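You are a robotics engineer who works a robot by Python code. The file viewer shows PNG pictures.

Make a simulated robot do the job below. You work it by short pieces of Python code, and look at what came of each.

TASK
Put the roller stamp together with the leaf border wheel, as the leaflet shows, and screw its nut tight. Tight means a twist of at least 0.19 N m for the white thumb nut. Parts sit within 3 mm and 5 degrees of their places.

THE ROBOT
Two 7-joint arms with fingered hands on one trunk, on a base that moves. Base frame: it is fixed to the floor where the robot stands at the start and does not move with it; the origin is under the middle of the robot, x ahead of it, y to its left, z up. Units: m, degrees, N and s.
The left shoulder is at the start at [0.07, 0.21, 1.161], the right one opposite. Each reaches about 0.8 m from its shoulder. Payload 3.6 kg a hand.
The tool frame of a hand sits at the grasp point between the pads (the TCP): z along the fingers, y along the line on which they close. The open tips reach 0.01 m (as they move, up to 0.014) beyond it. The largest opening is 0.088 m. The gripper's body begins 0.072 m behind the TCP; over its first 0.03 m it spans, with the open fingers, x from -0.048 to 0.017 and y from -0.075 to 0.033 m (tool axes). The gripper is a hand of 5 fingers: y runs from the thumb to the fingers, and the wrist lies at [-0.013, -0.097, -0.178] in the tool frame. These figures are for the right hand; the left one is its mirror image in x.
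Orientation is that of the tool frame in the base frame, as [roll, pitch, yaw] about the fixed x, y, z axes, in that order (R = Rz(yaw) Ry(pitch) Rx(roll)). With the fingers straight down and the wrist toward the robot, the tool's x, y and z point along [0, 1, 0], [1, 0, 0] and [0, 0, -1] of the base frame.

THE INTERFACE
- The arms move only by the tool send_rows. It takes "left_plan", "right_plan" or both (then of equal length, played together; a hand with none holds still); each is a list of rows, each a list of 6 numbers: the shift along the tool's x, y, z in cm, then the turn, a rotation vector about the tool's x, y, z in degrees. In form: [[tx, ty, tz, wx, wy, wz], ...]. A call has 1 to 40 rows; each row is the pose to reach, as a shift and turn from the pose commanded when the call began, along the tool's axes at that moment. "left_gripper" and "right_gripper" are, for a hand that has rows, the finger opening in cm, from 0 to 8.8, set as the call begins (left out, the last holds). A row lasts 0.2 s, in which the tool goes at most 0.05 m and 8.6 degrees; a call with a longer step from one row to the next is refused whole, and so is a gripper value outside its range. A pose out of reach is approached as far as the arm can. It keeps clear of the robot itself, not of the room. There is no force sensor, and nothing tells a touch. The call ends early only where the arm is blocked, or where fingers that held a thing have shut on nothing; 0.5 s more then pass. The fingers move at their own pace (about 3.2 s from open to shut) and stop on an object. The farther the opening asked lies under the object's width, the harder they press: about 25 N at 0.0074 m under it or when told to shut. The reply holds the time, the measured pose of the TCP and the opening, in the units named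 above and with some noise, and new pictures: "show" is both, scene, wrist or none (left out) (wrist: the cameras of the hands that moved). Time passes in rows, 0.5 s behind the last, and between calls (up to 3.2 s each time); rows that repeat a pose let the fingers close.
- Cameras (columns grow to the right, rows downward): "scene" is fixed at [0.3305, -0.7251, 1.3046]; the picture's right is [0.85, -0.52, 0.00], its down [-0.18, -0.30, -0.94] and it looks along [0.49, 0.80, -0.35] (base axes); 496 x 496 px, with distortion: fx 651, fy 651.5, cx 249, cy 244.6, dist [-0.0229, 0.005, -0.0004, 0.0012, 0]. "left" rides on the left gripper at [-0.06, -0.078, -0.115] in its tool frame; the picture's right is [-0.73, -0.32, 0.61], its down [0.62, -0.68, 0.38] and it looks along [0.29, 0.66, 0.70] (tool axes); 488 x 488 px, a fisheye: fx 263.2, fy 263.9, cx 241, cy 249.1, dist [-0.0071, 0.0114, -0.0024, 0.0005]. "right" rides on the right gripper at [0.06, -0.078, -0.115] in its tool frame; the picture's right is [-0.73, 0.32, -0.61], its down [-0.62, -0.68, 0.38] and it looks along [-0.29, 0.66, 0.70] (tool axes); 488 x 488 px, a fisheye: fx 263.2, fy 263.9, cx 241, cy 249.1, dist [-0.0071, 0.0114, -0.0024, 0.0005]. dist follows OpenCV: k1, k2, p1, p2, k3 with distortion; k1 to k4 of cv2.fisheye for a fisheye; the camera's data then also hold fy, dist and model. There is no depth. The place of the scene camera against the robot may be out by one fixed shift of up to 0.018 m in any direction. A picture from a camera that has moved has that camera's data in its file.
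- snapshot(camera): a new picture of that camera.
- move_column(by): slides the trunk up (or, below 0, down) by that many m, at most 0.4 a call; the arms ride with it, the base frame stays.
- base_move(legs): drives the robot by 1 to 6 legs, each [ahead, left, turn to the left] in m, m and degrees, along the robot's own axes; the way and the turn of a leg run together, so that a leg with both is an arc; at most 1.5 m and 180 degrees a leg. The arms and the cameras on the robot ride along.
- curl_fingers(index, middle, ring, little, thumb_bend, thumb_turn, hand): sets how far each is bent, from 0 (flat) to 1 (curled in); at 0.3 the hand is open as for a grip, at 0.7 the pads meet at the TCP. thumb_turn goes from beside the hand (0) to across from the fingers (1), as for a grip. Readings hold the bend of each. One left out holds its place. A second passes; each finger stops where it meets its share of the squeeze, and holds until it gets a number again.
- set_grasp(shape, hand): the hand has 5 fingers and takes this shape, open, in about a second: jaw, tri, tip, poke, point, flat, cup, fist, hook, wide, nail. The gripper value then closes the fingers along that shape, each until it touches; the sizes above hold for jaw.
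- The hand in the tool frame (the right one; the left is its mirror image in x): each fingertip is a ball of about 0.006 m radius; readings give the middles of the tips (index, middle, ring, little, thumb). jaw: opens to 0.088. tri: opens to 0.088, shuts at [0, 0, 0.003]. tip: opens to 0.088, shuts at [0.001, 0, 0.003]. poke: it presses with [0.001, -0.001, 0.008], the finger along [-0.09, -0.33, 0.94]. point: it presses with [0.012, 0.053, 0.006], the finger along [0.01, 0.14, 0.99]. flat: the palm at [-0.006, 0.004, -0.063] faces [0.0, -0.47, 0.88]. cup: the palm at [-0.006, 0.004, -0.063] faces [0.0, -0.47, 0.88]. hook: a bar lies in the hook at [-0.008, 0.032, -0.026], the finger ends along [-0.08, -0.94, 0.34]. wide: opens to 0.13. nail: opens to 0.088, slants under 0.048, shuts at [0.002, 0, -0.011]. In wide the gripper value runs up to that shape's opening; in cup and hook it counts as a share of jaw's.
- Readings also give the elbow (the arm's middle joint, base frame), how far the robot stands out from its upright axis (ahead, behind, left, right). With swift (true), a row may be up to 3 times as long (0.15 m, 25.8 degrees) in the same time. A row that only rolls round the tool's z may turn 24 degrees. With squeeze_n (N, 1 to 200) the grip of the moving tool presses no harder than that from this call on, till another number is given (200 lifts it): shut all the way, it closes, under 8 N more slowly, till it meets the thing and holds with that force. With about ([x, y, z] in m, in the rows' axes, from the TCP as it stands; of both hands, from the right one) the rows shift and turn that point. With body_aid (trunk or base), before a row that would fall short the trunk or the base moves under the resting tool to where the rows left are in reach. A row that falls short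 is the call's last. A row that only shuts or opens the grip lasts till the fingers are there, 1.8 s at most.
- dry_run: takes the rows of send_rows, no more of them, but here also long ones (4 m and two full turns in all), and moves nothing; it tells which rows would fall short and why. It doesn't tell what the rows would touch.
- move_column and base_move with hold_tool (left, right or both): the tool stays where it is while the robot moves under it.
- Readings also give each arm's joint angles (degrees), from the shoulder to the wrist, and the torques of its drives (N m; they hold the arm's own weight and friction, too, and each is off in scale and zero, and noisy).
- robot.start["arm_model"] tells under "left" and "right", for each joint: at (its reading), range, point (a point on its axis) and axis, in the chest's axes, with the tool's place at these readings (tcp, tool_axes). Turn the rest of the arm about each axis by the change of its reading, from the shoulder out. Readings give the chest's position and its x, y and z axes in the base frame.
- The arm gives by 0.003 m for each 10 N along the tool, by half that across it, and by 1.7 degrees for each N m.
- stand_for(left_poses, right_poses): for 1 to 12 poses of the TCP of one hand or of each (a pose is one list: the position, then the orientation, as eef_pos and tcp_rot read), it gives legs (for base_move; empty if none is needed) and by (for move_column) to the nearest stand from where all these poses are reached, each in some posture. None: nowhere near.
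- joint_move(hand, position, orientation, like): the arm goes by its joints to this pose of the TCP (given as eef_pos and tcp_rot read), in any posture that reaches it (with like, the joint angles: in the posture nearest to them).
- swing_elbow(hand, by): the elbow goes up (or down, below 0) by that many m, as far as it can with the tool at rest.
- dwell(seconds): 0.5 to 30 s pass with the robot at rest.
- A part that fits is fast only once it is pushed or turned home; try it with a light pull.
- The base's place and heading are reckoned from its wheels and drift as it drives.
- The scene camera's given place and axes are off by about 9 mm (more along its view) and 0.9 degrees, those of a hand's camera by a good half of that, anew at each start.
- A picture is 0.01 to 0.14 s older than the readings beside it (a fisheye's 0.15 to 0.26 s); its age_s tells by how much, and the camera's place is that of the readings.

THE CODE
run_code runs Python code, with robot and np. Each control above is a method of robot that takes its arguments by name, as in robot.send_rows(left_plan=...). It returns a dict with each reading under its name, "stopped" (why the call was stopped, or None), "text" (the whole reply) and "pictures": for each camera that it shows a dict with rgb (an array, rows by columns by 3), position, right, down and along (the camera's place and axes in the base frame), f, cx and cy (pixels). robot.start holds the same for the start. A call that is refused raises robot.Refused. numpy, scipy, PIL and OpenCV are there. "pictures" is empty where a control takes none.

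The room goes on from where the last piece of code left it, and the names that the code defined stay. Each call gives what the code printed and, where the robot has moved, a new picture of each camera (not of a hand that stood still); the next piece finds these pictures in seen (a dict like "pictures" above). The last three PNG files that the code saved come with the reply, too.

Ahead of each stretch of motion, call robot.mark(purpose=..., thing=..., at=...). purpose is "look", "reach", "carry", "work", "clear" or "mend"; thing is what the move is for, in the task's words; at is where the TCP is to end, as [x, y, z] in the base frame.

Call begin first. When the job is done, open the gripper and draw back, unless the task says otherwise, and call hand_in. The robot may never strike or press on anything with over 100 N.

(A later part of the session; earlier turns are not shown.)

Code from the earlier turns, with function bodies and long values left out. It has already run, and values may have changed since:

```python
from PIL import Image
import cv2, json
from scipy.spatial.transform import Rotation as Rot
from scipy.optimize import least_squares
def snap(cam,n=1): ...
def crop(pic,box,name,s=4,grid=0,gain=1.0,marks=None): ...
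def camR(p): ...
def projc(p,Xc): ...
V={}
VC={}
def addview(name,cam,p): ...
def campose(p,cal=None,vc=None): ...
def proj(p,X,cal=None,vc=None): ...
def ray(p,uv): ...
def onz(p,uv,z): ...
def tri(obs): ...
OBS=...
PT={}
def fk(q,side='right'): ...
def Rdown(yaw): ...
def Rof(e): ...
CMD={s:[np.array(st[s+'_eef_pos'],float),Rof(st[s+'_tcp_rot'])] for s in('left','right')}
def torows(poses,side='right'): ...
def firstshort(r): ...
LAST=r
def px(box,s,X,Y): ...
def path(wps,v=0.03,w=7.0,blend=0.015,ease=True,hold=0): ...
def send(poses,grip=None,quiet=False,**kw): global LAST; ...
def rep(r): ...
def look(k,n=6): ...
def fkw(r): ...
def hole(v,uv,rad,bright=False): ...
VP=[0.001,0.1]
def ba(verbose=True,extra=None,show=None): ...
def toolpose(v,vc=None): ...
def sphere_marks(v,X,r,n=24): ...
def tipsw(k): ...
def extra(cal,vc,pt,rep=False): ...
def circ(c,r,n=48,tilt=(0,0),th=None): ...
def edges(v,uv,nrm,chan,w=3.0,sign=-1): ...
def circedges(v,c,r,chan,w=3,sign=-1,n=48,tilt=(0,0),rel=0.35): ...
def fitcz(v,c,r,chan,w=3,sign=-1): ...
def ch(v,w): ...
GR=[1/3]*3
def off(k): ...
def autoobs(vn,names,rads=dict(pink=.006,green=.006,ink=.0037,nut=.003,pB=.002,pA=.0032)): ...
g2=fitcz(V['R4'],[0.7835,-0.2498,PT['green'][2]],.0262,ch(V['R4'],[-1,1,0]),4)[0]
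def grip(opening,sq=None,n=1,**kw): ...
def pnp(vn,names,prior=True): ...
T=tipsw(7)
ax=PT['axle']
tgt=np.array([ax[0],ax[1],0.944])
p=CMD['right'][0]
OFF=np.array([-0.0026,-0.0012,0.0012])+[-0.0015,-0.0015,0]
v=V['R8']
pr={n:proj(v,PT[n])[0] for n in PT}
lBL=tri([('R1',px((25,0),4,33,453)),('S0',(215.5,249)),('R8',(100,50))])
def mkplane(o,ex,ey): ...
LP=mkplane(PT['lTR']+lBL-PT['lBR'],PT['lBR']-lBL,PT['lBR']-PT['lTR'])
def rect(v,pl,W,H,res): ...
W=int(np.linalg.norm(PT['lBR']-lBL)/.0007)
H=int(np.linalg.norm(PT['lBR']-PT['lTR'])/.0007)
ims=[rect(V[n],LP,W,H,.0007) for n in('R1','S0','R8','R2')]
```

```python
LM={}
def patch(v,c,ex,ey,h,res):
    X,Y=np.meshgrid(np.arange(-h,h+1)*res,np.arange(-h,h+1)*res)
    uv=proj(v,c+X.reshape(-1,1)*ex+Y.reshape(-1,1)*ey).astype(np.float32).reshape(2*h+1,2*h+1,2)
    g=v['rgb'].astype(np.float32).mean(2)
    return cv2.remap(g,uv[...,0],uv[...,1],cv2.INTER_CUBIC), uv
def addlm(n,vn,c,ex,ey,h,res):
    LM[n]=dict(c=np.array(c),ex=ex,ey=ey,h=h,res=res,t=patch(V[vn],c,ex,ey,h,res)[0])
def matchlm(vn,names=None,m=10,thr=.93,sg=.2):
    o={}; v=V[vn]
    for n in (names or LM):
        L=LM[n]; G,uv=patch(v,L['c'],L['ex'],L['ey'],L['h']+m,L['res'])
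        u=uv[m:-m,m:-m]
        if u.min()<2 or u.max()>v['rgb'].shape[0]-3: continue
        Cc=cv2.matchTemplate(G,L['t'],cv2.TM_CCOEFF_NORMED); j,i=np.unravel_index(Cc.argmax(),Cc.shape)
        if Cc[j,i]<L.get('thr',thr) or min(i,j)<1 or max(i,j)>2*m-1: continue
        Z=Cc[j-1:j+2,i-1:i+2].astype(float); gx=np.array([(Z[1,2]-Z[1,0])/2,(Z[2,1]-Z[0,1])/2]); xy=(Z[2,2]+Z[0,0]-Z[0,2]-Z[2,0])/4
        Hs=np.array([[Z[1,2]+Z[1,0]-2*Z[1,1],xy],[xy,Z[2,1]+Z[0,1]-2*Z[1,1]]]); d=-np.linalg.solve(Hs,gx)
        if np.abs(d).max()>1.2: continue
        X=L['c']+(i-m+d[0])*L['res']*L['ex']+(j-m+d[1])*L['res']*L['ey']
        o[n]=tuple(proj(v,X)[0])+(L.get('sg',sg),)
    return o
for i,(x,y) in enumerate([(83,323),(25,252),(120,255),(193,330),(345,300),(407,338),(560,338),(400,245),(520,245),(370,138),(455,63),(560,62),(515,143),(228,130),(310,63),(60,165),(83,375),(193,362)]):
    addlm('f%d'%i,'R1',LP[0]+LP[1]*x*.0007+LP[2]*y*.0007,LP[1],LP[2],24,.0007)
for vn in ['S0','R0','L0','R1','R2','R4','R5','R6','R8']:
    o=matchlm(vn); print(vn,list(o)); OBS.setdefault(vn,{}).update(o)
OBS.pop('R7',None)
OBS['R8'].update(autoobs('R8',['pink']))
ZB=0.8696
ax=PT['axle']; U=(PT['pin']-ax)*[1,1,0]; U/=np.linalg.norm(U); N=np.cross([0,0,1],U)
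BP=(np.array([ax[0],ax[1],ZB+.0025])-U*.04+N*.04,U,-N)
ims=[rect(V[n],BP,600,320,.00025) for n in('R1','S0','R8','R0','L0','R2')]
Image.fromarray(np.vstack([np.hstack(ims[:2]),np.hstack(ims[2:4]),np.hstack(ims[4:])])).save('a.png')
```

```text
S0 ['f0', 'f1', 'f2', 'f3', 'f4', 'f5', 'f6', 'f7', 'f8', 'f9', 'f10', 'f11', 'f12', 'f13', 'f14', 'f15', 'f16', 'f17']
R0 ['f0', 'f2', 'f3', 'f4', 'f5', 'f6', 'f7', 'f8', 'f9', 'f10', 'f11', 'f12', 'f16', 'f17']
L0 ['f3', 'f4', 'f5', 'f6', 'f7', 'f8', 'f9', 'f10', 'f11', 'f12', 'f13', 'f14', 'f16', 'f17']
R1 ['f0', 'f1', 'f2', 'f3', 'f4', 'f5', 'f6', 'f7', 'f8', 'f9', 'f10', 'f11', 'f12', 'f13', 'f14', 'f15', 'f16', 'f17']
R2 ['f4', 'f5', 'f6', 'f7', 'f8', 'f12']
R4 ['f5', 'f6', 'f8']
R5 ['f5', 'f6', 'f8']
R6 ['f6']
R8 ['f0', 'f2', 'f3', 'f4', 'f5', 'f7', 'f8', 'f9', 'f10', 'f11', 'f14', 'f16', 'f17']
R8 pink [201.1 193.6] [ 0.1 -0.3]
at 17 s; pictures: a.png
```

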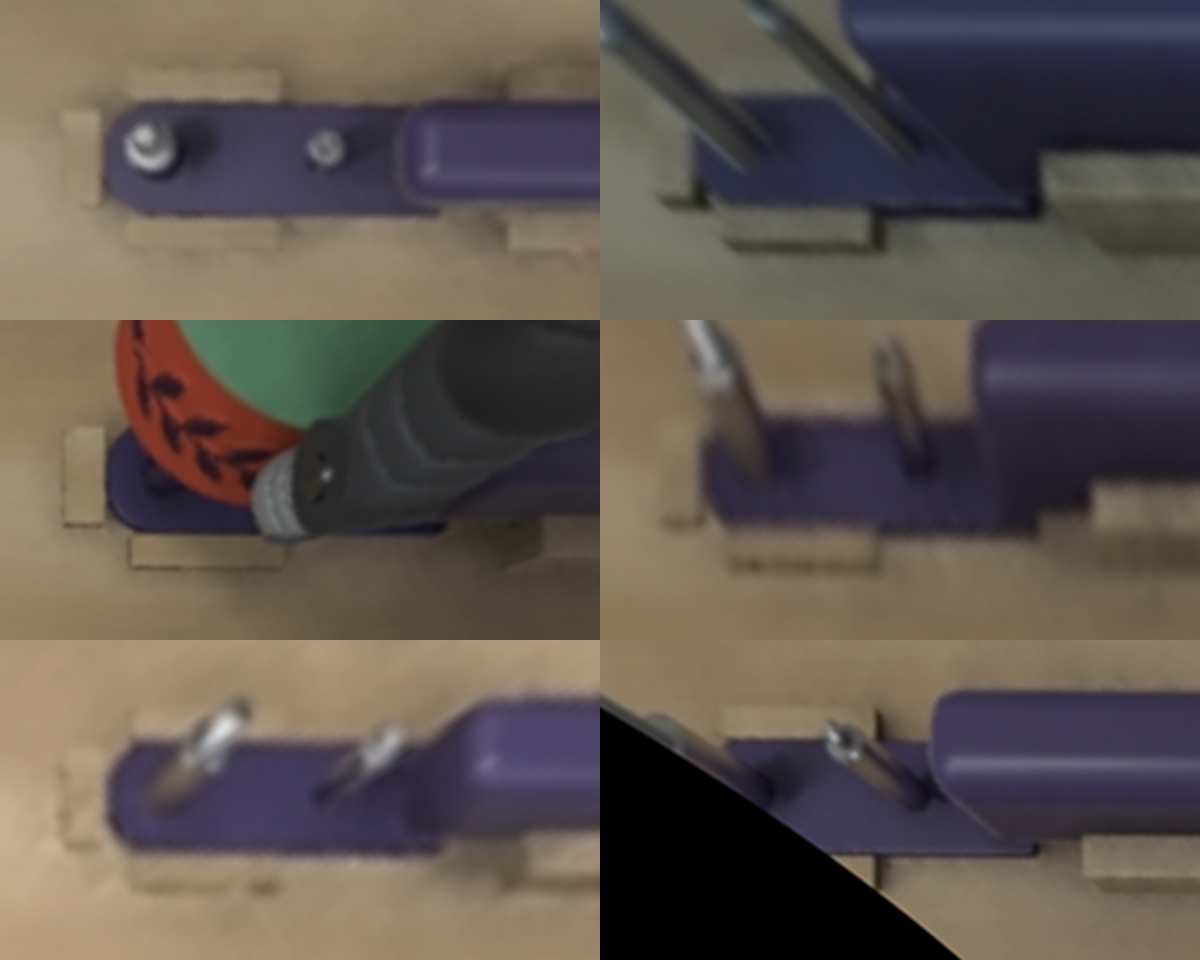

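```python
def lineedge(v,A,B,chan,sign,w=4,n=25):
    """edge points along segment A-B; normal points to the right of A->B seen from above"""
    X=A+np.linspace(0,1,n)[:,None]*(B-A); d=(B-A)/np.linalg.norm(B-A); out=np.cross(d,[0,0,1])
    uv=proj(v,X); tg=proj(v,X+d*1e-4)-uv; o=proj(v,X+out*1e-4)-uv
    nr=np.c_[tg[:,1],-tg[:,0]]; nr/=np.linalg.norm(nr,axis=1)[:,None]; nr*=np.sign((nr*o).sum(1))[:,None]
    ok=(uv.min(1)>5)&(uv.max(1)<482)
    if ok.sum()<5: return None
    e,s=edges(v,uv[ok],nr[ok],chan,w,sign); return e[s>.5*np.median(s)],np.median(s)
def fitline(Q):
    w=np.ones(len(Q))
    for i in range(8):
        c=(Q*w[:,None]).sum(0)/w.sum(); _,_,Vt=np.linalg.svd((Q-c)*np.sqrt(w)[:,None]); e=(Q-c)@Vt[1]; w=1/(1+(e/.0002)**2)
    return c,Vt[1],np.median(np.abs(e))
def corner(v,C,din,dout,chan,sign,L=.04,l0=.004,w=4):
    ls=[]
    for A,B in((C-din*L,C-din*l0),(C+dout*l0,C+dout*L)):
        e=lineedge(v,A,B,chan,sign,w)
        if e is None or len(e[0])<8: return None
        ls.append(fitline(onz(v,e[0],C[2])[:,:2])+(e[1],))
    X=np.linalg.solve([l[1] for l in ls],[l[0]@l[1] for l in ls])
    return np.r_[X,C[2]],[round(l[2]*1e3,2) for l in ls],[round(l[3],1) for l in ls]
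PT['bFL']=PT['bNL']+PT['bFR']-PT['bNR']
BC=dict(bNL=(-N,U),bNR=(U,N),bFR=(N,-U),bFL=(-U,-N))
def boardobs(vn,names,sg=.3):
    o={}
    for n in names:
        c=corner(V[vn],PT[n],*BC[n],ch(V[vn],[1,0,-1]),-1)
        if c is not None:
            print(vn,n,np.round((c[0]-PT[n])*1e3,1),c[1:]); o[n]=tuple(proj(V[vn],c[0])[0])+(sg,)
    return o
OBS['R1'].update(boardobs('R1',['bFL','bNR'])); OBS['L0'].update(boardobs('L0',['bFR'])); OBS['S0'].update(boardobs('S0',['bFL'][:0]))
OBS['R8'].update(boardobs('R8',['bFL'])); boardobs('R8',['bNL','bNR'])
ba(extra=extra)
def fit3d(v,c,r,chan,w=4,sign=-1,tilt=(0,0),tsig=3.0,n=96,keep=None):
    x=np.r_[c,tilt]
    for it in range(4):
        e=circedges(v,x[:3],r,chan,w if it==0 else 2,sign,n,x[3:])
        if keep is not None: e=e[keep(e)]
        t,d=ray(v,e)
        def f(x):
            nz=Rot.from_rotvec([x[3],x[4],0]).as_matrix()[:,2]; Q=t+d*(((x[:3]-t)@nz)/(d@nz))[:,None]
            return np.r_[(np.linalg.norm(Q-x[:3],axis=1)-r)/.0001,np.degrees(x[3:])/tsig]
        s=least_squares(f,x,loss='cauchy',f_scale=1.5,x_scale=1e-3); x=s.x
    return x[:3],np.degrees(x[3:]),np.median(np.abs(s.fun))*.1
for k in (6,7,8):
    v=V['R%d'%k]; 
    if k==7: VC['R7']=VC['R7']
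    t,R=toolpose(v); c,ti,e=fit3d(v,t+R@[0,-.001,-.0075],.02625,ch(v,[-1,1,0])); print(k,c,ti,e,R.T@(c-t)*1e3, fitcz(v,c,.006,ch(v,GR),2,1))
print(off(8))
ax=PT['axle']; BP=(np.array([ax[0],ax[1],ZB+.003])-U*.03+N*.025,U,-N)
ims=[np.clip(rect(V[n],BP,600,500,.0001)*2.,0,255).astype(np.uint8) for n in('R1','S0','R8','R0')]
for im in ims:
    for th in np.arange(0,6.28,.2):
        for r_ in(55,135): cv2.circle(im,(int(300+r_*np.cos(th)),int(250+r_*np.sin(th))),1,(255,255,0),-1)
Image.fromarray(np.vstack([np.hstack(ims[:2]),np.hstack(ims[2:4])])).save('a.png')
```

```text
R1 bFL [0.7 1.2 0. ] ([np.float64(0.1), np.float64(0.08)], [np.float64(14.7), np.float64(15.3)])
R1 bNR [-0.7 -0.6  0. ] ([np.float64(0.1), np.float64(0.13)], [np.float64(15.6), np.float64(13.7)])
L0 bFR [1.9 0.3 0. ] ([np.float64(0.13), np.float64(0.28)], [np.float64(20.2), np.float64(20.9)])
R8 bFL [-0.3  1.3  0. ] ([np.float64(0.7), np.float64(0.07)], [np.float64(9.3), np.float64(15.7)])
R8 bNL [-1.7  1.   0. ] ([np.float64(0.04), np.float64(0.06)], [np.float64(15.7), np.float64(12.1)])
R8 bNR [-0.4 -1.6  0. ] ([np.float64(0.12), np.float64(0.24)], [np.float64(13.6), np.float64(14.1)])
S0 [0. 0. 0.] [ 0. -0. -0.] {'bNL': (-0.6, 0.0), 'bFR': (0.2, -0.8)}
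R0 [-1.7 -2.1 -0.3] [ 0.14  0.08 -0.04] {'pin': (0.5, -0.5)}
L0 [-1.4  1.4  1.3] [0.08 0.03 0.1 ] {'bNL': (-0.2, -0.6), 'lBR': (-0.4, -0.5), 'lTR': (-0.2, -0.6)}
R1 [ 0.2 -1.5  0.4] [ 0.03  0.06 -0.01] {}
R2 [ 0.6  1.  -0.2] [ 0.02 -0.03 -0.02] {'pin': (-0.6, 0.3)}
R4 [ 0.6  0.4 -0.4] [0.01 0.02 0.02] {}
R5 [-0.6 -0.5  0.7] [-0.02 -0.02  0.04] {}
R6 [-0.9  0.2 -0.1] [-0.01 -0.   -0.05] {}
R8 [ 0.4  0.3 -0.4] [-0.03 -0.02  0.02] {}
tip 2 R 0 [-0.   0.6]
tip 2 R 1 [-0.1 -0.7]
tip 2 S 0 [0.3 0.9]
tip 2 S 1 [-0.4 -0.5]
tip 2 S 4 [ 0.2 -0.1]
cost 26.08886652129123
scene [-2.8  0.   5.4] [-0.72 -0.51 -0.12] +- [2.5 1.8 2.8] [0.1  0.18 0.14]
right [-1.9  3.1  7. ] [ 0.3  -0.01 -0.22] +- [0.6 0.6 1. ] [0.14 0.15 0.14]
left [-1.3  1.4 -1.4] [0.15 0.05 0.21] +- [2.4 2.4 2.4] [0.24 0.23 0.24]
axle [ 0.7073 -0.0501  0.9173] [1.1 0.9 1.2]
bFL [0.8252 0.0729 0.8673] [1.5 1.2 1.4]
bFR [ 0.8952 -0.2595  0.8694] [1.3 1.  1. ]
bNL [0.6301 0.0289 0.8694] [1.4 1.4 1. ]
bNR [ 0.7006 -0.3016  0.8694] [1.  0.9 1. ]
f0 [0.9112 0.2511 0.9199] [1.9 1.8 1.1]
f1 [0.9269 0.2964 0.963 ] [2.2 2.6 1.4]
f10 [1.0552 0.015  1.0778] [1.6 1.3 1.1]
f11 [ 1.0711 -0.0569  1.0782] [1.5 1.2 1.1]
f12 [ 1.0367 -0.032   1.029 ] [1.4 1.2 1. ]
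f13 [0.999  0.1663 1.037 ] [1.8 1.6 1.1]
f14 [1.0338 0.1147 1.0779] [1.7 1.5 1.1]
f15 [0.9618 0.2789 1.016 ] [2.5 2.9 1.4]
f16 [0.8936 0.2473 0.8884] [1.8 1.7 1.1]
f17 [0.9143 0.1728 0.8962] [1.6 1.5 1.1]
f2 [0.9399 0.2308 0.9612] [1.8 1.8 1.1]
f3 [0.9252 0.1751 0.9156] [1.6 1.5 1. ]
f4 [0.9577 0.073  0.9338] [1.4 1.2 1. ]
f5 [0.9541 0.0278 0.9107] [1.3 1.1 1. ]
f6 [ 0.9766 -0.077   0.9108] [1.2 1.  1. ]
f7 [0.9848 0.0394 0.9671] [1.4 1.2 1. ]
f8 [ 1.0026 -0.0429  0.967 ] [1.3 1.1 1. ]
f9 [1.0171 0.0679 1.0321] [1.5 1.3 1. ]
green [ 0.7507 -0.2526  0.8964] [0.9 0.7 0.8]
ink [ 0.7823 -0.0463  0.8965] [1.  0.8 0.8]
lBR [ 0.9522 -0.11    0.8547] [1.6 1.1 1.5]
lTR [ 1.0973 -0.0783  1.1157] [2.1 1.5 1.4]
nut [ 0.7828 -0.0953  0.8825] [0.9 0.7 0.9]
pA [ 0.8244 -0.1673  0.8832] [0.9 0.7 0.9]
pB [ 0.8329 -0.2069  0.8832] [0.9 0.6 0.8]
pin [ 0.7162 -0.0896  0.906 ] [1.  0.9 1.1]
pink [0.7872 0.0184 0.8964] [1.1 0.9 0.8]
6 [ 0.7855 -0.2497  0.8947] [ 0.8963 -1.2167] 0.1007759415820493 [-0.8751  0.7102 -5.8223] (array([ 0.7858, -0.2503,  0.8947]), np.float64(0.006210141486950038), np.float64(0.042239112808714965))
7 [ 0.7841 -0.2511  0.8937] [ 0.6716 -1.6025] 0.09007386318031843 [-2.2948  0.192  -5.0195] (array([ 0.7844, -0.2519,  0.8937]), np.float64(0.006274534505962284), np.float64(0.06329772238361031))
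8 [ 0.7076 -0.0503  0.9513] [-0.1258 -0.5311] 0.05715936612392911 [-1.414  -1.6071 -6.9138] (array([ 0.7078, -0.0507,  0.9513]), np.float64(0.006163941363543409), np.float64(0.06018318145216504))
(array([-0.0021, -0.001 ,  0.0016]), array([-0.0315,  0.0402,  0.0057]))
at 17 s; pictures: a.png
```

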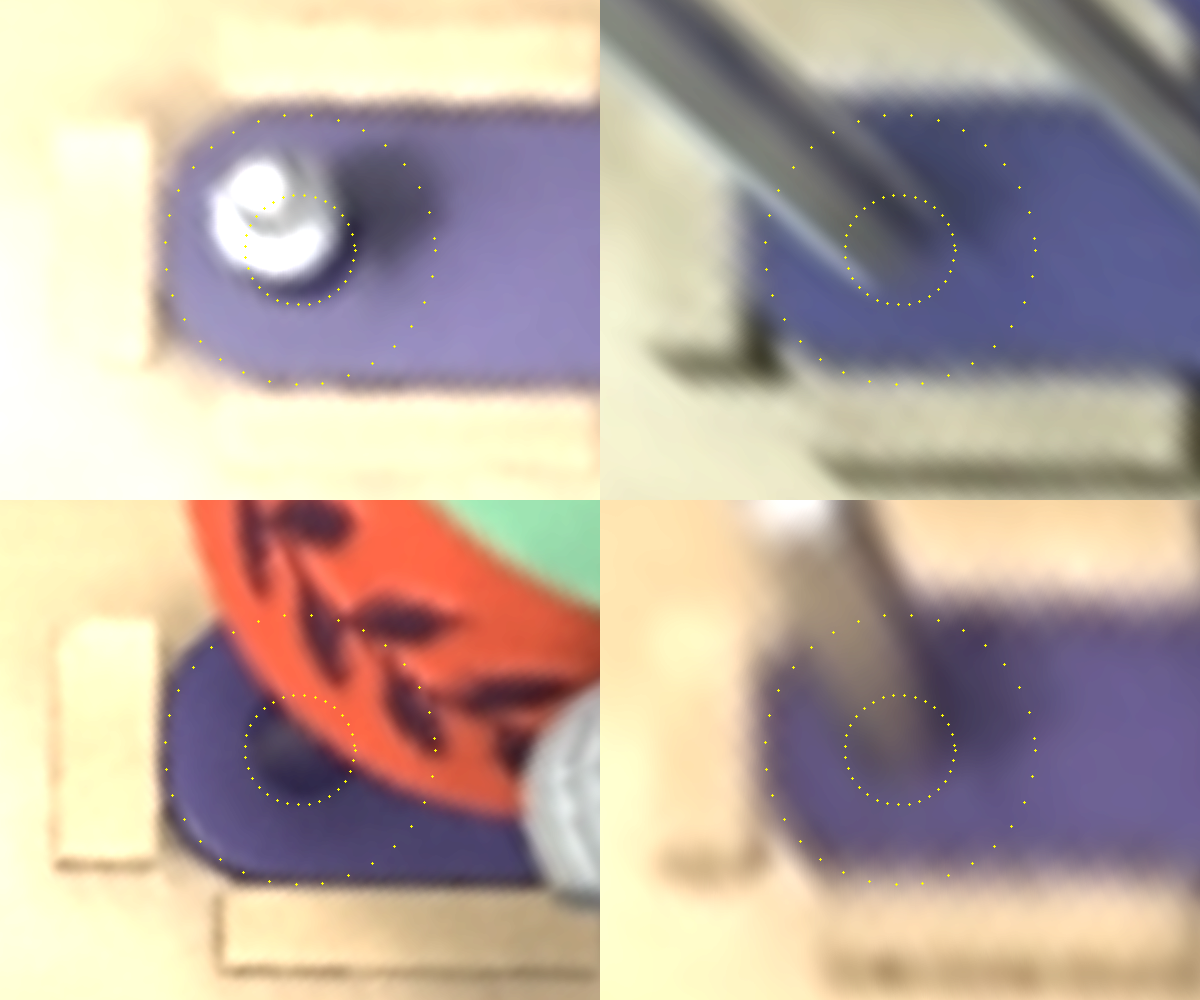

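```python
OBS['R8'].pop('bFL'); PT['bFL']=PT['bNL']+PT['bFR']-PT['bNR']
OBS['R8'].update(boardobs('R8',['bNL','bNR'],.8))
ba(False,extra)
def pnp(vn,names,more=None,lm=True,store=True):
    v=V[vn]
    for it in range(2):
        import io,contextlib
        with contextlib.redirect_stdout(io.StringIO()): o=autoobs(vn,names)
        if lm: o.update({k:q for k,q in matchlm(vn).items() if k in PT})
        if more: o.update(more)
        sg=np.array([o[n][2] if len(o[n])>2 else .2 for n in o])
        def f(x): return np.r_[((proj(v,[PT[n] for n in o],None,x)-np.array([o[n][:2] for n in o]))/sg[:,None]).ravel(),x/np.r_[[VP[0]]*3,[np.radians(VP[1])]*3]]
        s=least_squares(f,np.zeros(6),x_scale=1e-3,loss='soft_l1'); VC[vn]=s.x
    e=s.fun[:-6].reshape(-1,2)*sg[:,None]
    if store: OBS[vn]=o
    print(vn,len(o),'marks; large res',{n:q.round(1).tolist() for n,q in zip(o,e) if np.abs(q).max()>.35},'vc',np.round(s.fun[-6:],1))
pnp('R7',['ink','nut','pB'],store=False)
for k in(6,7):
    v=V['R%d'%k]; t,R=toolpose(v); c,r_,e=fitcz(v,[0.783,-0.25,PT['green'][2]],.0262,ch(v,[-1,1,0]),6); h=fitcz(v,c,.006,ch(v,GR),2,1); print(k,c,r_,h,R.T@(c-t)*1e3)
    print('  scene',fitcz(V['S%d'%k],c,.006,ch(V['S%d'%k],GR),2,1))
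dz=(c-t)[2]
v=V['R8']; t,R=toolpose(v); c,r_,e=fitcz(v,t+[0,0,dz],.0262,ch(v,[-1,1,0]),6); h=fitcz(v,c,.006,ch(v,GR),2,1); print(8,c,r_,h,R.T@(c-t)*1e3)
print(PT['axle'],PT['pin'],off(8))
crop(v,(150,230,310,390),'a.png',6,10,1.5,list(proj(v,circ(c,.0262)))+list(proj(v,circ(c-[0,0,.027],.0262))))
v7=V['R7']; c7=fitcz(v7,[0.783,-0.25,PT['green'][2]],.0262,ch(v7,[-1,1,0]),6)[0]
crop(v7,(150,230,310,390),'b.png',6,10,1.5,list(proj(v7,circ(c7,.0262)))+list(proj(v7,circ(c7-[0,0,.027],.0262))))
print(robot.dry_run(right_plan=torows([(CMD['right'][0]-[0,0,.01*i],Rdown(102.1)) for i in range(1,7)]))['text'])
```

```text
R8 bNL [-1.4  1.   0. ] ([np.float64(0.04), np.float64(0.05)], [np.float64(15.7), np.float64(12.1)])
R8 bNR [-0.1 -0.1  0. ] ([np.float64(0.13), np.float64(0.13)], [np.float64(13.8), np.float64(14.0)])
R7 4 marks; large res {} vc [-1.1  0.5 -0.7 -0.1  0.  -0.5]
6 [ 0.7842 -0.2495  0.8964] 0.02626239947344012 (array([ 0.7843, -0.2496,  0.8964]), np.float64(0.006109293867219697), np.float64(0.0025942304022036865)) [-0.3795 -0.4839 -7.4616]
  scene (array([ 0.7843, -0.2496,  0.8964]), np.float64(0.0057643613603059534), np.float64(0.060223870599919294))
7 [ 0.7826 -0.2502  0.8964] 0.026157042587271147 (array([ 0.7827, -0.2504,  0.8964]), np.float64(0.0061025491031049175), np.float64(0.06473482993222135)) [-1.2489 -1.9532 -7.8686]
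  scene (array([ 0.7826, -0.2502,  0.8964]), np.float64(0.005724606853669187), np.float64(0.12721824199528634))
8 [ 0.7069 -0.0502  0.9521] 0.02622268296808047 (array([ 0.7071, -0.0504,  0.9521]), np.float64(0.006102190746720586), np.float64(0.06188094806318899)) [-1.0364 -2.3712 -7.867 ]
[ 0.7072 -0.0501  0.9173] [ 0.7161 -0.0896  0.9059] (array([-0.002 , -0.0011,  0.0014]), array([-0.0252,  0.0189,  0.0325]))
every row is in reach
right fingertips at the last pose, as now bent (base frame): [[0.732, -0.036, 0.88], [0.736, -0.051, 0.881], [0.708, -0.071, 0.939], [0.709, -0.08, 0.943], [0.675, -0.054, 0.881]]
at 17 s; pictures: scene, a.png, b.png
```

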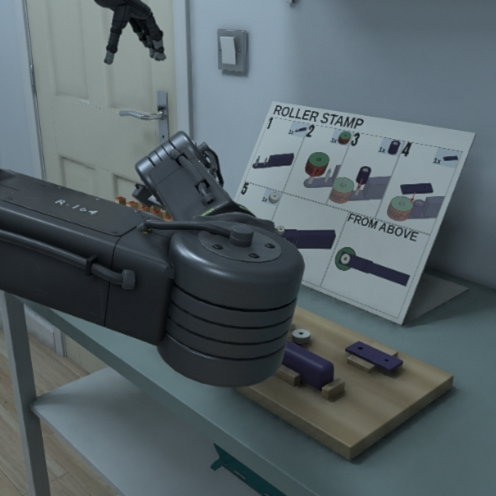

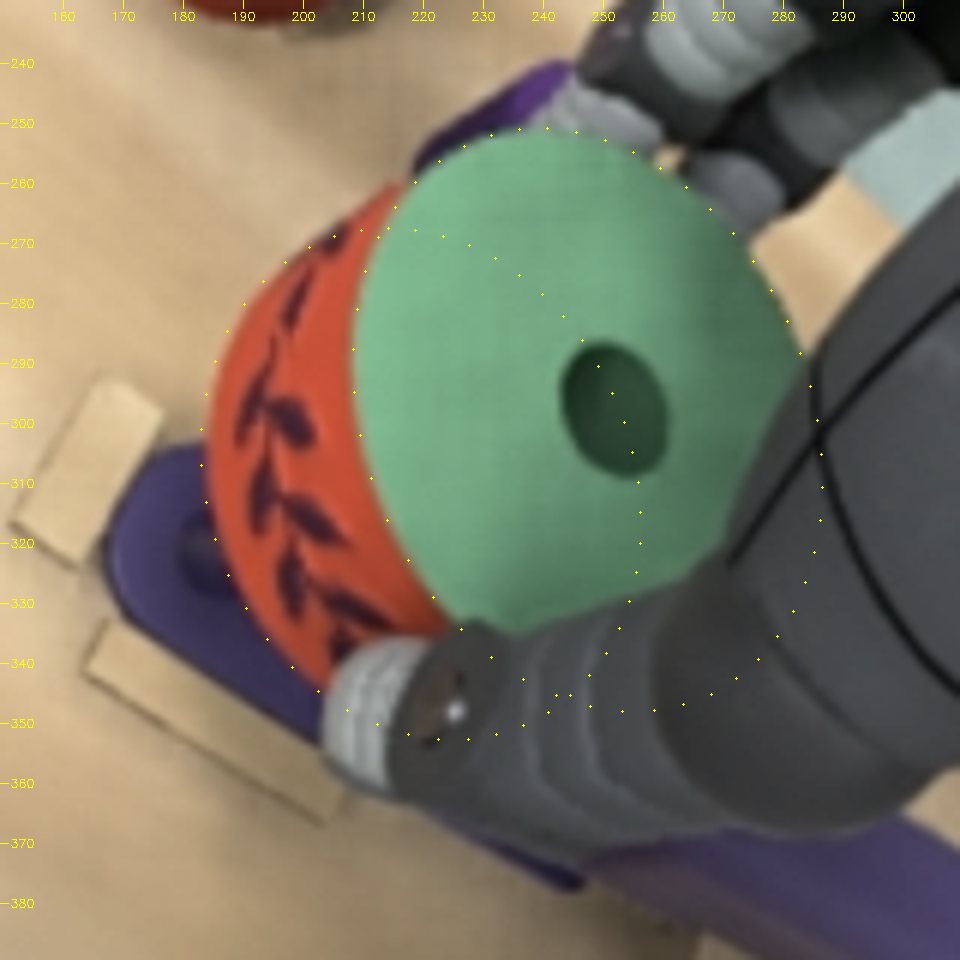

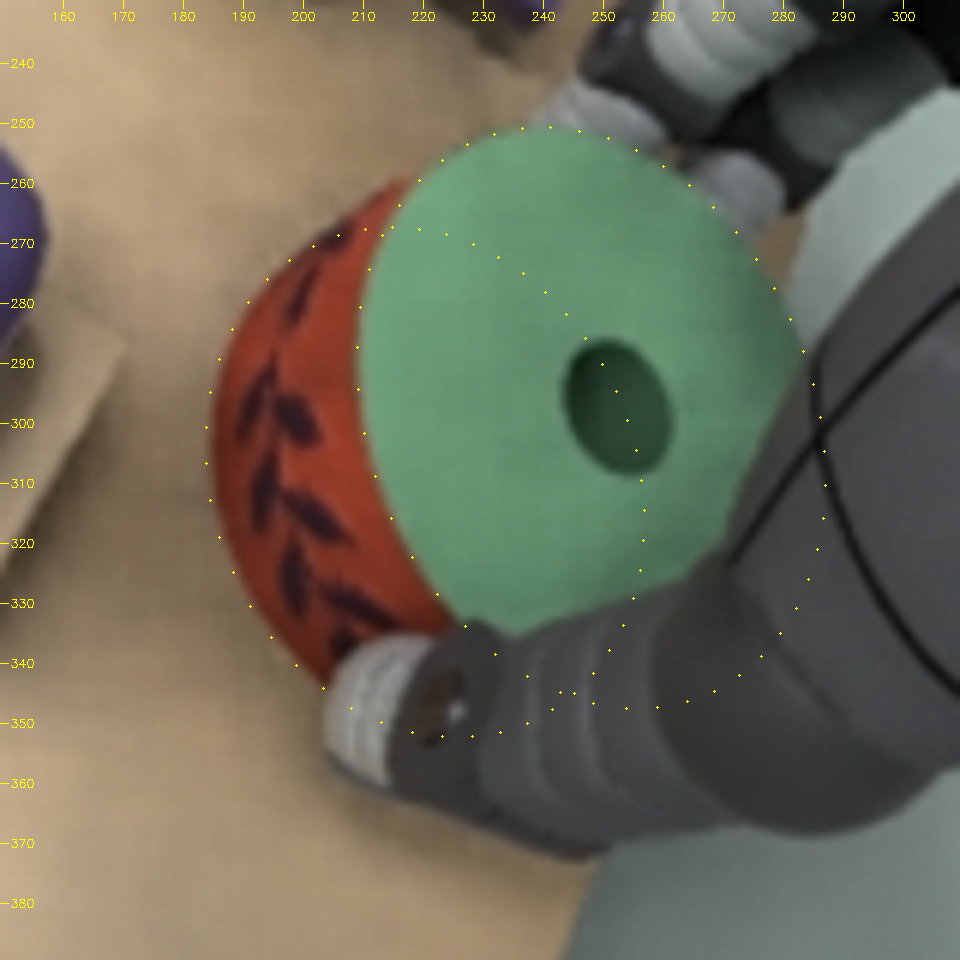

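```python
robot.mark(purpose="carry",thing="leaf border wheel",at=[0.7092,-0.0486,0.892])
p=CMD['right'][0]+[0.0002,0.0002,0]
send(path([(p-[0,0,.028],Rdown(102.1))],v=0.007))
look(9,4); pnp('R9',['pink'])
def wheelnow(k):
    v=V['R%d'%k]; t,R=toolpose(v); c,r_,e=fitcz(v,t+[0,0,dz],.0262,ch(v,[-1,1,0]),6); print(k,c,r_,R.T@(c-t)*1e3,off(k)); return c
wheelnow(9)
```

```text
t 18.4 pos [0.708, -0.0483, 0.9177] rot [-179.9, 0.0, 102.1] err mm [-3.2 -0.9  2.9] w 0.0453
  tips [[7.2, 25.7, 4.4], [-8.6, 27.1, 3.1], [-22.1, -4.2, -54.7], [-31.3, -4.9, -58.8], [1.8, -33.1, 3.2]] 
  q [62.1, 67.0, -73.4, 134.1, 41.6, -76.1, 69.6] tau [8.09, 3.16, 5.72, 1.36, -0.71, 0.2, 0.02] chest [0.2269, 0.0689, 1.1607]
R9 12 marks; large res {} vc [-0.2 -0.7 -0.   0.5 -0.1 -0.2]
9 [ 0.7072 -0.0501  0.9263] 0.026201561787113616 [-1.1163 -2.3198 -7.8659] (array([-0.002 , -0.0012,  0.0037]), array([-0.0089,  0.0633,  0.0011]))
at 18 s; pictures: scene, right
```

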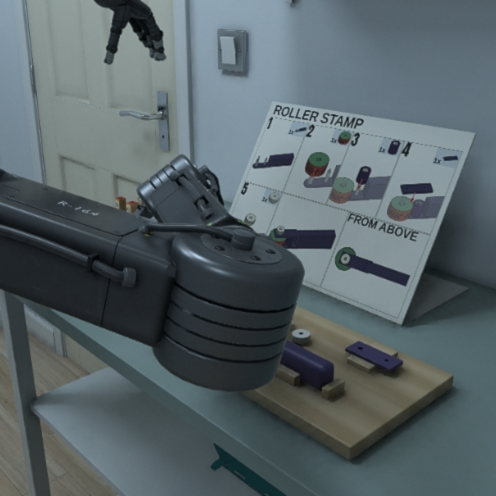

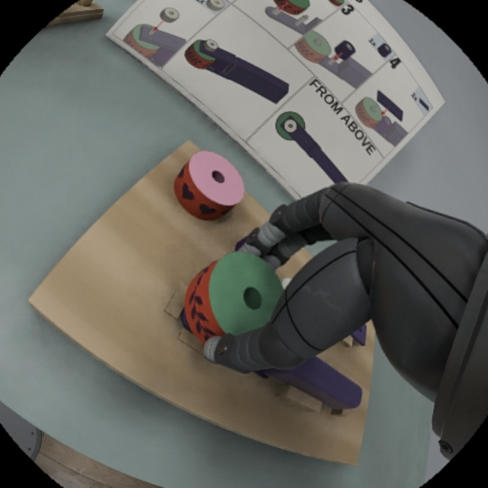

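```python
def jac(q):
    p0,R0_,_=fk(q); J=np.zeros((6,7))
    for i in range(7):
        q2=np.array(q,float); q2[i]+=.01; p,R,_=fk(q2); J[:3,i]=(p-p0)/np.radians(.01); J[3:,i]=Rot.from_matrix(R@R0_.T).as_rotvec()/np.radians(.01)
    return J
print(jac(LAST['right_joint angles'])[2])
send(path([(CMD['right'][0]-[0,0,.007],Rdown(102.1))],v=0.004))
look(10,3); pnp('R10',['pink']); c=wheelnow(10)
if c[2]<0.922:
    d=c[2]-0.8995
    send(path([(CMD['right'][0]-[0,0,d],Rdown(102.1))],v=0.006))
    look(11,4); pnp('R11',['pink']); c=wheelnow(11)
    crop(V['R11'],(150,230,310,390),'a.png',6,10,1.5)
```

```text
[ 0.3768  0.0029  0.3449  0.0839 -0.0834  0.0434  0.0076]
t 19.4 pos [0.7086, -0.0468, 0.9107] rot [-179.9, -0.1, 102.1] err mm [-2.6  0.6  2.9] w 0.0453
  tips [[7.2, 25.7, 4.4], [-8.6, 27.1, 3.1], [-22.1, -4.2, -54.7], [-31.3, -4.9, -58.8], [0.4, -32.4, 2.9]] 
  q [61.1, 66.6, -73.8, 133.5, 40.3, -75.4, 69.9] tau [8.34, 3.06, 5.75, 1.49, -0.74, 0.42, 0.03] chest [0.2269, 0.0688, 1.1607]
R10 12 marks; large res {} vc [ 0.6 -0.1  0.2 -0.  -0.1 -0.3]
10 [ 0.7079 -0.0495  0.9189] 0.02624644740157019 [-1.412  -2.3628 -7.8674] (array([-0.0013, -0.0002,  0.0032]), array([0.0396, 0.0639, 0.009 ]))
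t 20.7 pos [0.7084, -0.0475, 0.8923] rot [-179.9, -0.1, 102.1] err mm [-2.8 -0.1  3.9] w 0.0453
  tips [[7.2, 25.7, 4.4], [-8.6, 27.1, 3.1], [-22.1, -4.2, -54.7], [-31.3, -4.9, -58.8], [-0.6, -32.2, 3.3]] 
  q [58.7, 66.2, -75.0, 132.4, 37.0, -73.5, 70.7] tau [6.66, 3.0, 4.4, 1.47, -0.21, 0.39, 0.02] chest [0.2262, 0.0684, 1.1614]
R11 12 marks; large res {} vc [ 0.4 -1.4  0.5 -0.1  0.3 -0.5]
11 [ 0.7079 -0.0501  0.8999] 0.026233518130597138 [-1.8846 -2.0933 -7.8702] (array([-0.0016, -0.0005,  0.0036]), array([0.0728, 0.0357, 0.0345]))
at 21 s; pictures: scene, right, a.png
```

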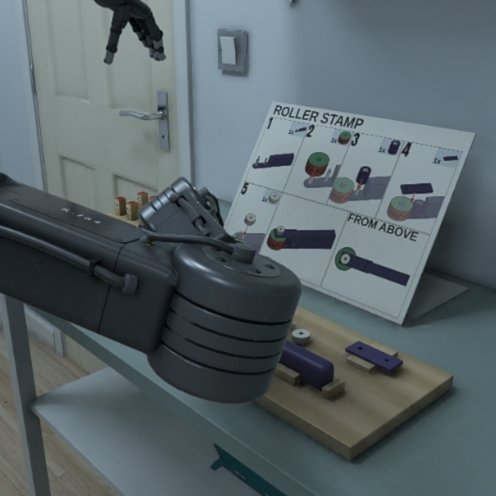

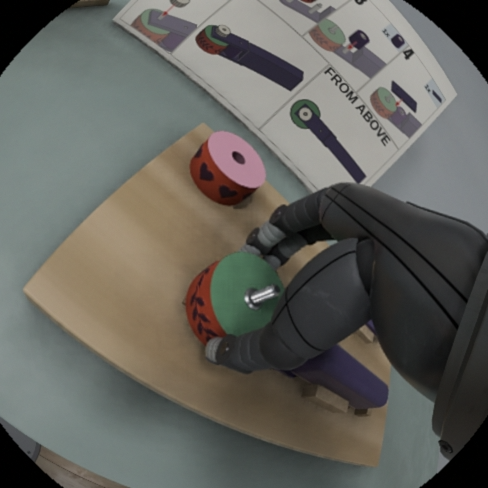

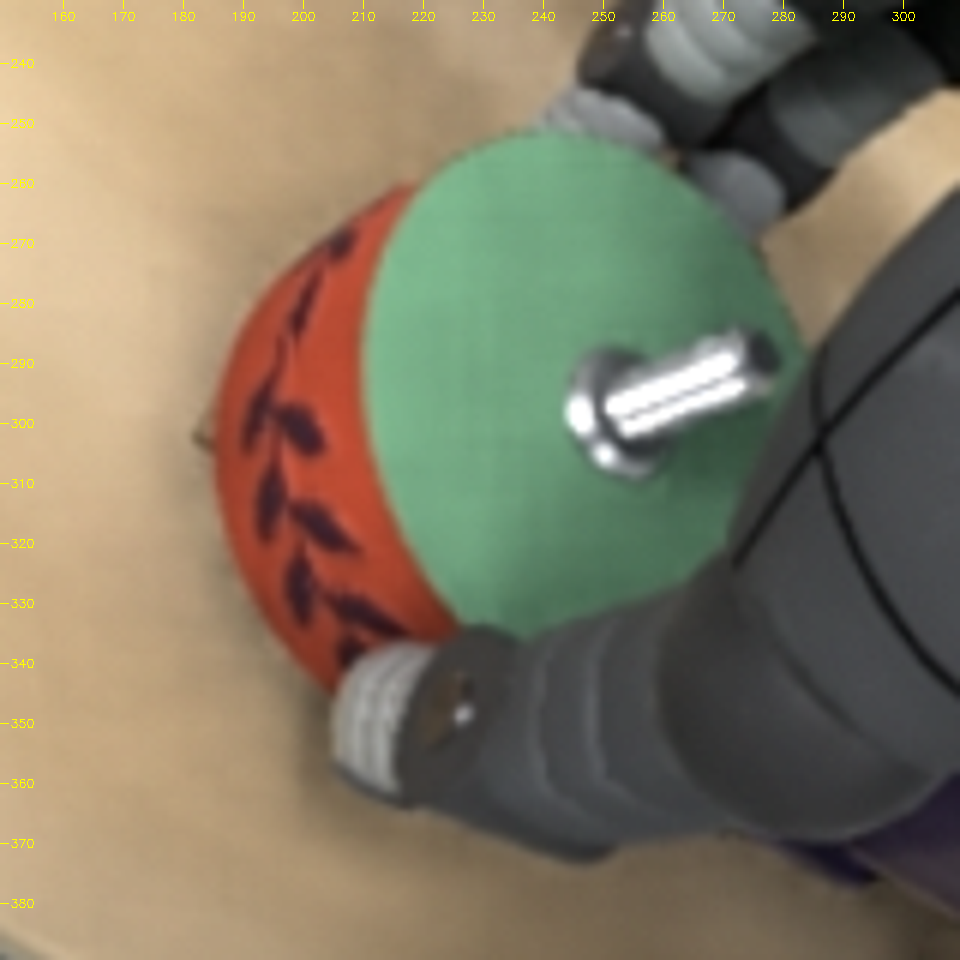

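```python
OBS['R11']['axle']=px((150,230),6,762,354)+(.5,)
p=CMD['right'][0]
OFF=np.array([-0.0018,-0.0008,0.0025])
robot.mark(purpose="clear",thing="leaf border wheel",at=(p+OFF+[0,0,.04]).tolist())
send([(p,Rdown(102.1))]*4+path([(p+[0,0,.043],Rdown(102.1))],v=0.018),grip=6.3)
k=PT['ink']; tgt=np.array([k[0],k[1],0.892])+N*0.001
robot.mark(purpose="reach",thing="ink roller",at=tgt.tolist())
send(path([(tgt-OFF+[0,0,0.042],Rdown(102.1)),(tgt-OFF+[0,0,0.02],Rdown(102.1))],v=0.022,blend=.008),grip=4.2)
look(12,5); pnp('R12',['pink'])
print(off(12),fitcz(V['R12'],PT['ink'],.0065,ch(V['R12'],GR),4),PT['ink'],toolpose(V['R12'])[0])
```

```text
t 23.7 pos [0.7088, -0.0484, 0.9309] rot [-179.9, -0.1, 102.1] err mm [-2.4 -1.  -0.5] w 0.0632
  tips [[8.6, 37.3, 4.1], [-7.4, 37.0, 2.8], [-21.3, -6.0, -46.5], [-30.2, -7.1, -52.1], [-0.2, -38.2, 3.2]] 
  q [62.9, 67.1, -71.2, 134.7, 44.1, -77.8, 68.6] tau [9.06, 2.96, 5.99, 1.36, -0.48, 0.21, -0.02] chest [0.2273, 0.0685, 1.1605]
t 25.4 pos [0.7813, -0.0445, 0.9102] rot [-179.8, 0.0, 102.1] err mm [-3.7  0.8  0.7] w 0.0403
  tips [[6.7, 26.8, 3.6], [-6.4, 26.5, 3.2], [-21.3, -6.0, -46.5], [-31.0, -6.7, -51.9], [0.1, -27.0, 3.4]] 
  q [64.4, 60.5, -73.0, 117.6, 44.9, -70.5, 60.5] tau [10.18, 2.94, 6.29, 1.66, -0.65, 0.45, 0.02] chest [0.2276, 0.0686, 1.1604]
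R12 12 marks; large res {} vc [ 0.2 -1.2 -0.5  0.8 -0.1 -0.2]
(array([-0.0025, -0.0003,  0.0019]), array([-0.0467,  0.1619,  0.022 ])) (array([ 0.7825, -0.0463,  0.8965]), np.float64(0.006358483453120719), np.float64(0.06703314806752979)) [ 0.7823 -0.0463  0.8965] [ 0.7825 -0.0456  0.9114]
at 25 s; pictures: scene, right
```

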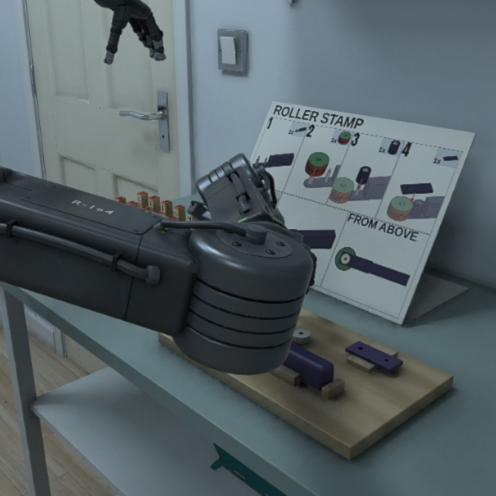

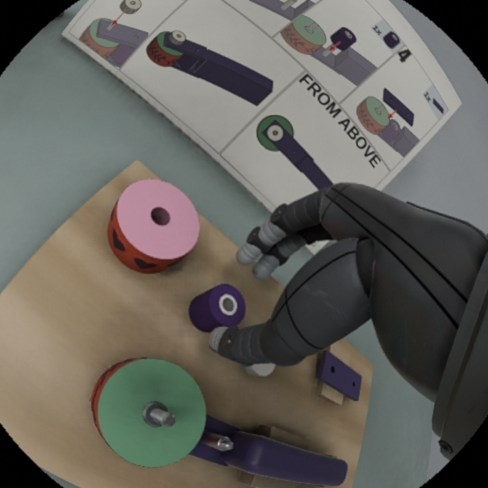

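```python
p=CMD['right'][0]+[0.0001,-0.0006,-0.0195]
send(path([(p,Rdown(102.1))],v=0.009))
look(13,3); pnp('R13',['pink'])
c=fitcz(V['R13'],PT['ink'],.0065,ch(V['R13'],GR),4); print(off(13),c,toolpose(V['R13'])[0])
if np.linalg.norm(c[0]-PT['ink'])<.002 and c[2]<.2:
    grip(0,10)
    look(14,6); pnp('R14',['pink'])
    c=fitcz(V['R14'],PT['ink'],.0065,ch(V['R14'],GR),4); print(off(14),c,toolpose(V['R14'])[0])
    crop(V['R14'],(190,230,310,370),'a.png',7,10,1.8)
for nm,vn in(('b.png','R12'),('c.png','R13')):
    v=V[vn]; u=proj(v,(PT['axle']+PT['pin'])/2)[0].astype(int)
    crop(v,(u[0]-65,u[1]-40,u[0]+65,min(u[1]+40,488)),nm,10,10,1.5,list(proj(v,[PT['axle'],PT['pin']])))
```

```text
t 26.7 pos [0.7816, -0.0455, 0.8923] rot [-179.9, -0.1, 102.1] err mm [-3.5  0.4  2.3] w 0.0403
  tips [[6.7, 26.8, 3.6], [-6.4, 26.5, 3.2], [-20.9, -6.5, -47.1], [-31.0, -6.7, -51.9], [-0.4, -27.7, 2.4]] 
  q [62.3, 60.2, -73.8, 116.5, 42.5, -68.4, 61.1] tau [10.03, 2.79, 6.21, 1.32, -0.61, 0.33, 0.03] chest [0.2275, 0.0686, 1.1604]
R13 11 marks; large res {} vc [-0.5 -0.5  0.9 -0.4 -0.1  0.6]
(array([-0.0023, -0.0003,  0.0026]), array([0.0333, 0.0916, 0.0057])) (array([ 0.7825, -0.0463,  0.8965]), np.float64(0.006325116658776477), np.float64(0.05982647958307748)) [ 0.7828 -0.0462  0.8926]
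t 28.5 pos [0.7816, -0.0455, 0.8922] rot [-179.9, -0.1, 102.1] err mm [-3.5  0.4  2.2] w 0.0198
  tips [[6.8, 14.3, 2.4], [-7.3, 15.0, 2.6], [-20.9, -5.6, -50.4], [-30.2, -6.9, -55.6], [-0.2, -16.9, 1.4]] 
  q [62.2, 60.2, -73.8, 116.5, 42.5, -68.4, 61.1] tau [10.61, 3.37, 6.38, 1.57, -0.53, 0.42, 0.02] chest [0.2275, 0.0686, 1.1604]
R14 11 marks; large res {} vc [-1.  -0.7  1.2 -0.4 -0.1  0.6]
(array([-0.0022,  0.0001,  0.0021]), array([0.0159, 0.0818, 0.0033])) (array([ 0.7837, -0.0462,  0.8965]), np.float64(0.006304959905934092), np.float64(0.06203079403286141)) [ 0.7829 -0.0458  0.8921]
at 29 s; pictures: scene, right, a.png, b.png, c.png
```

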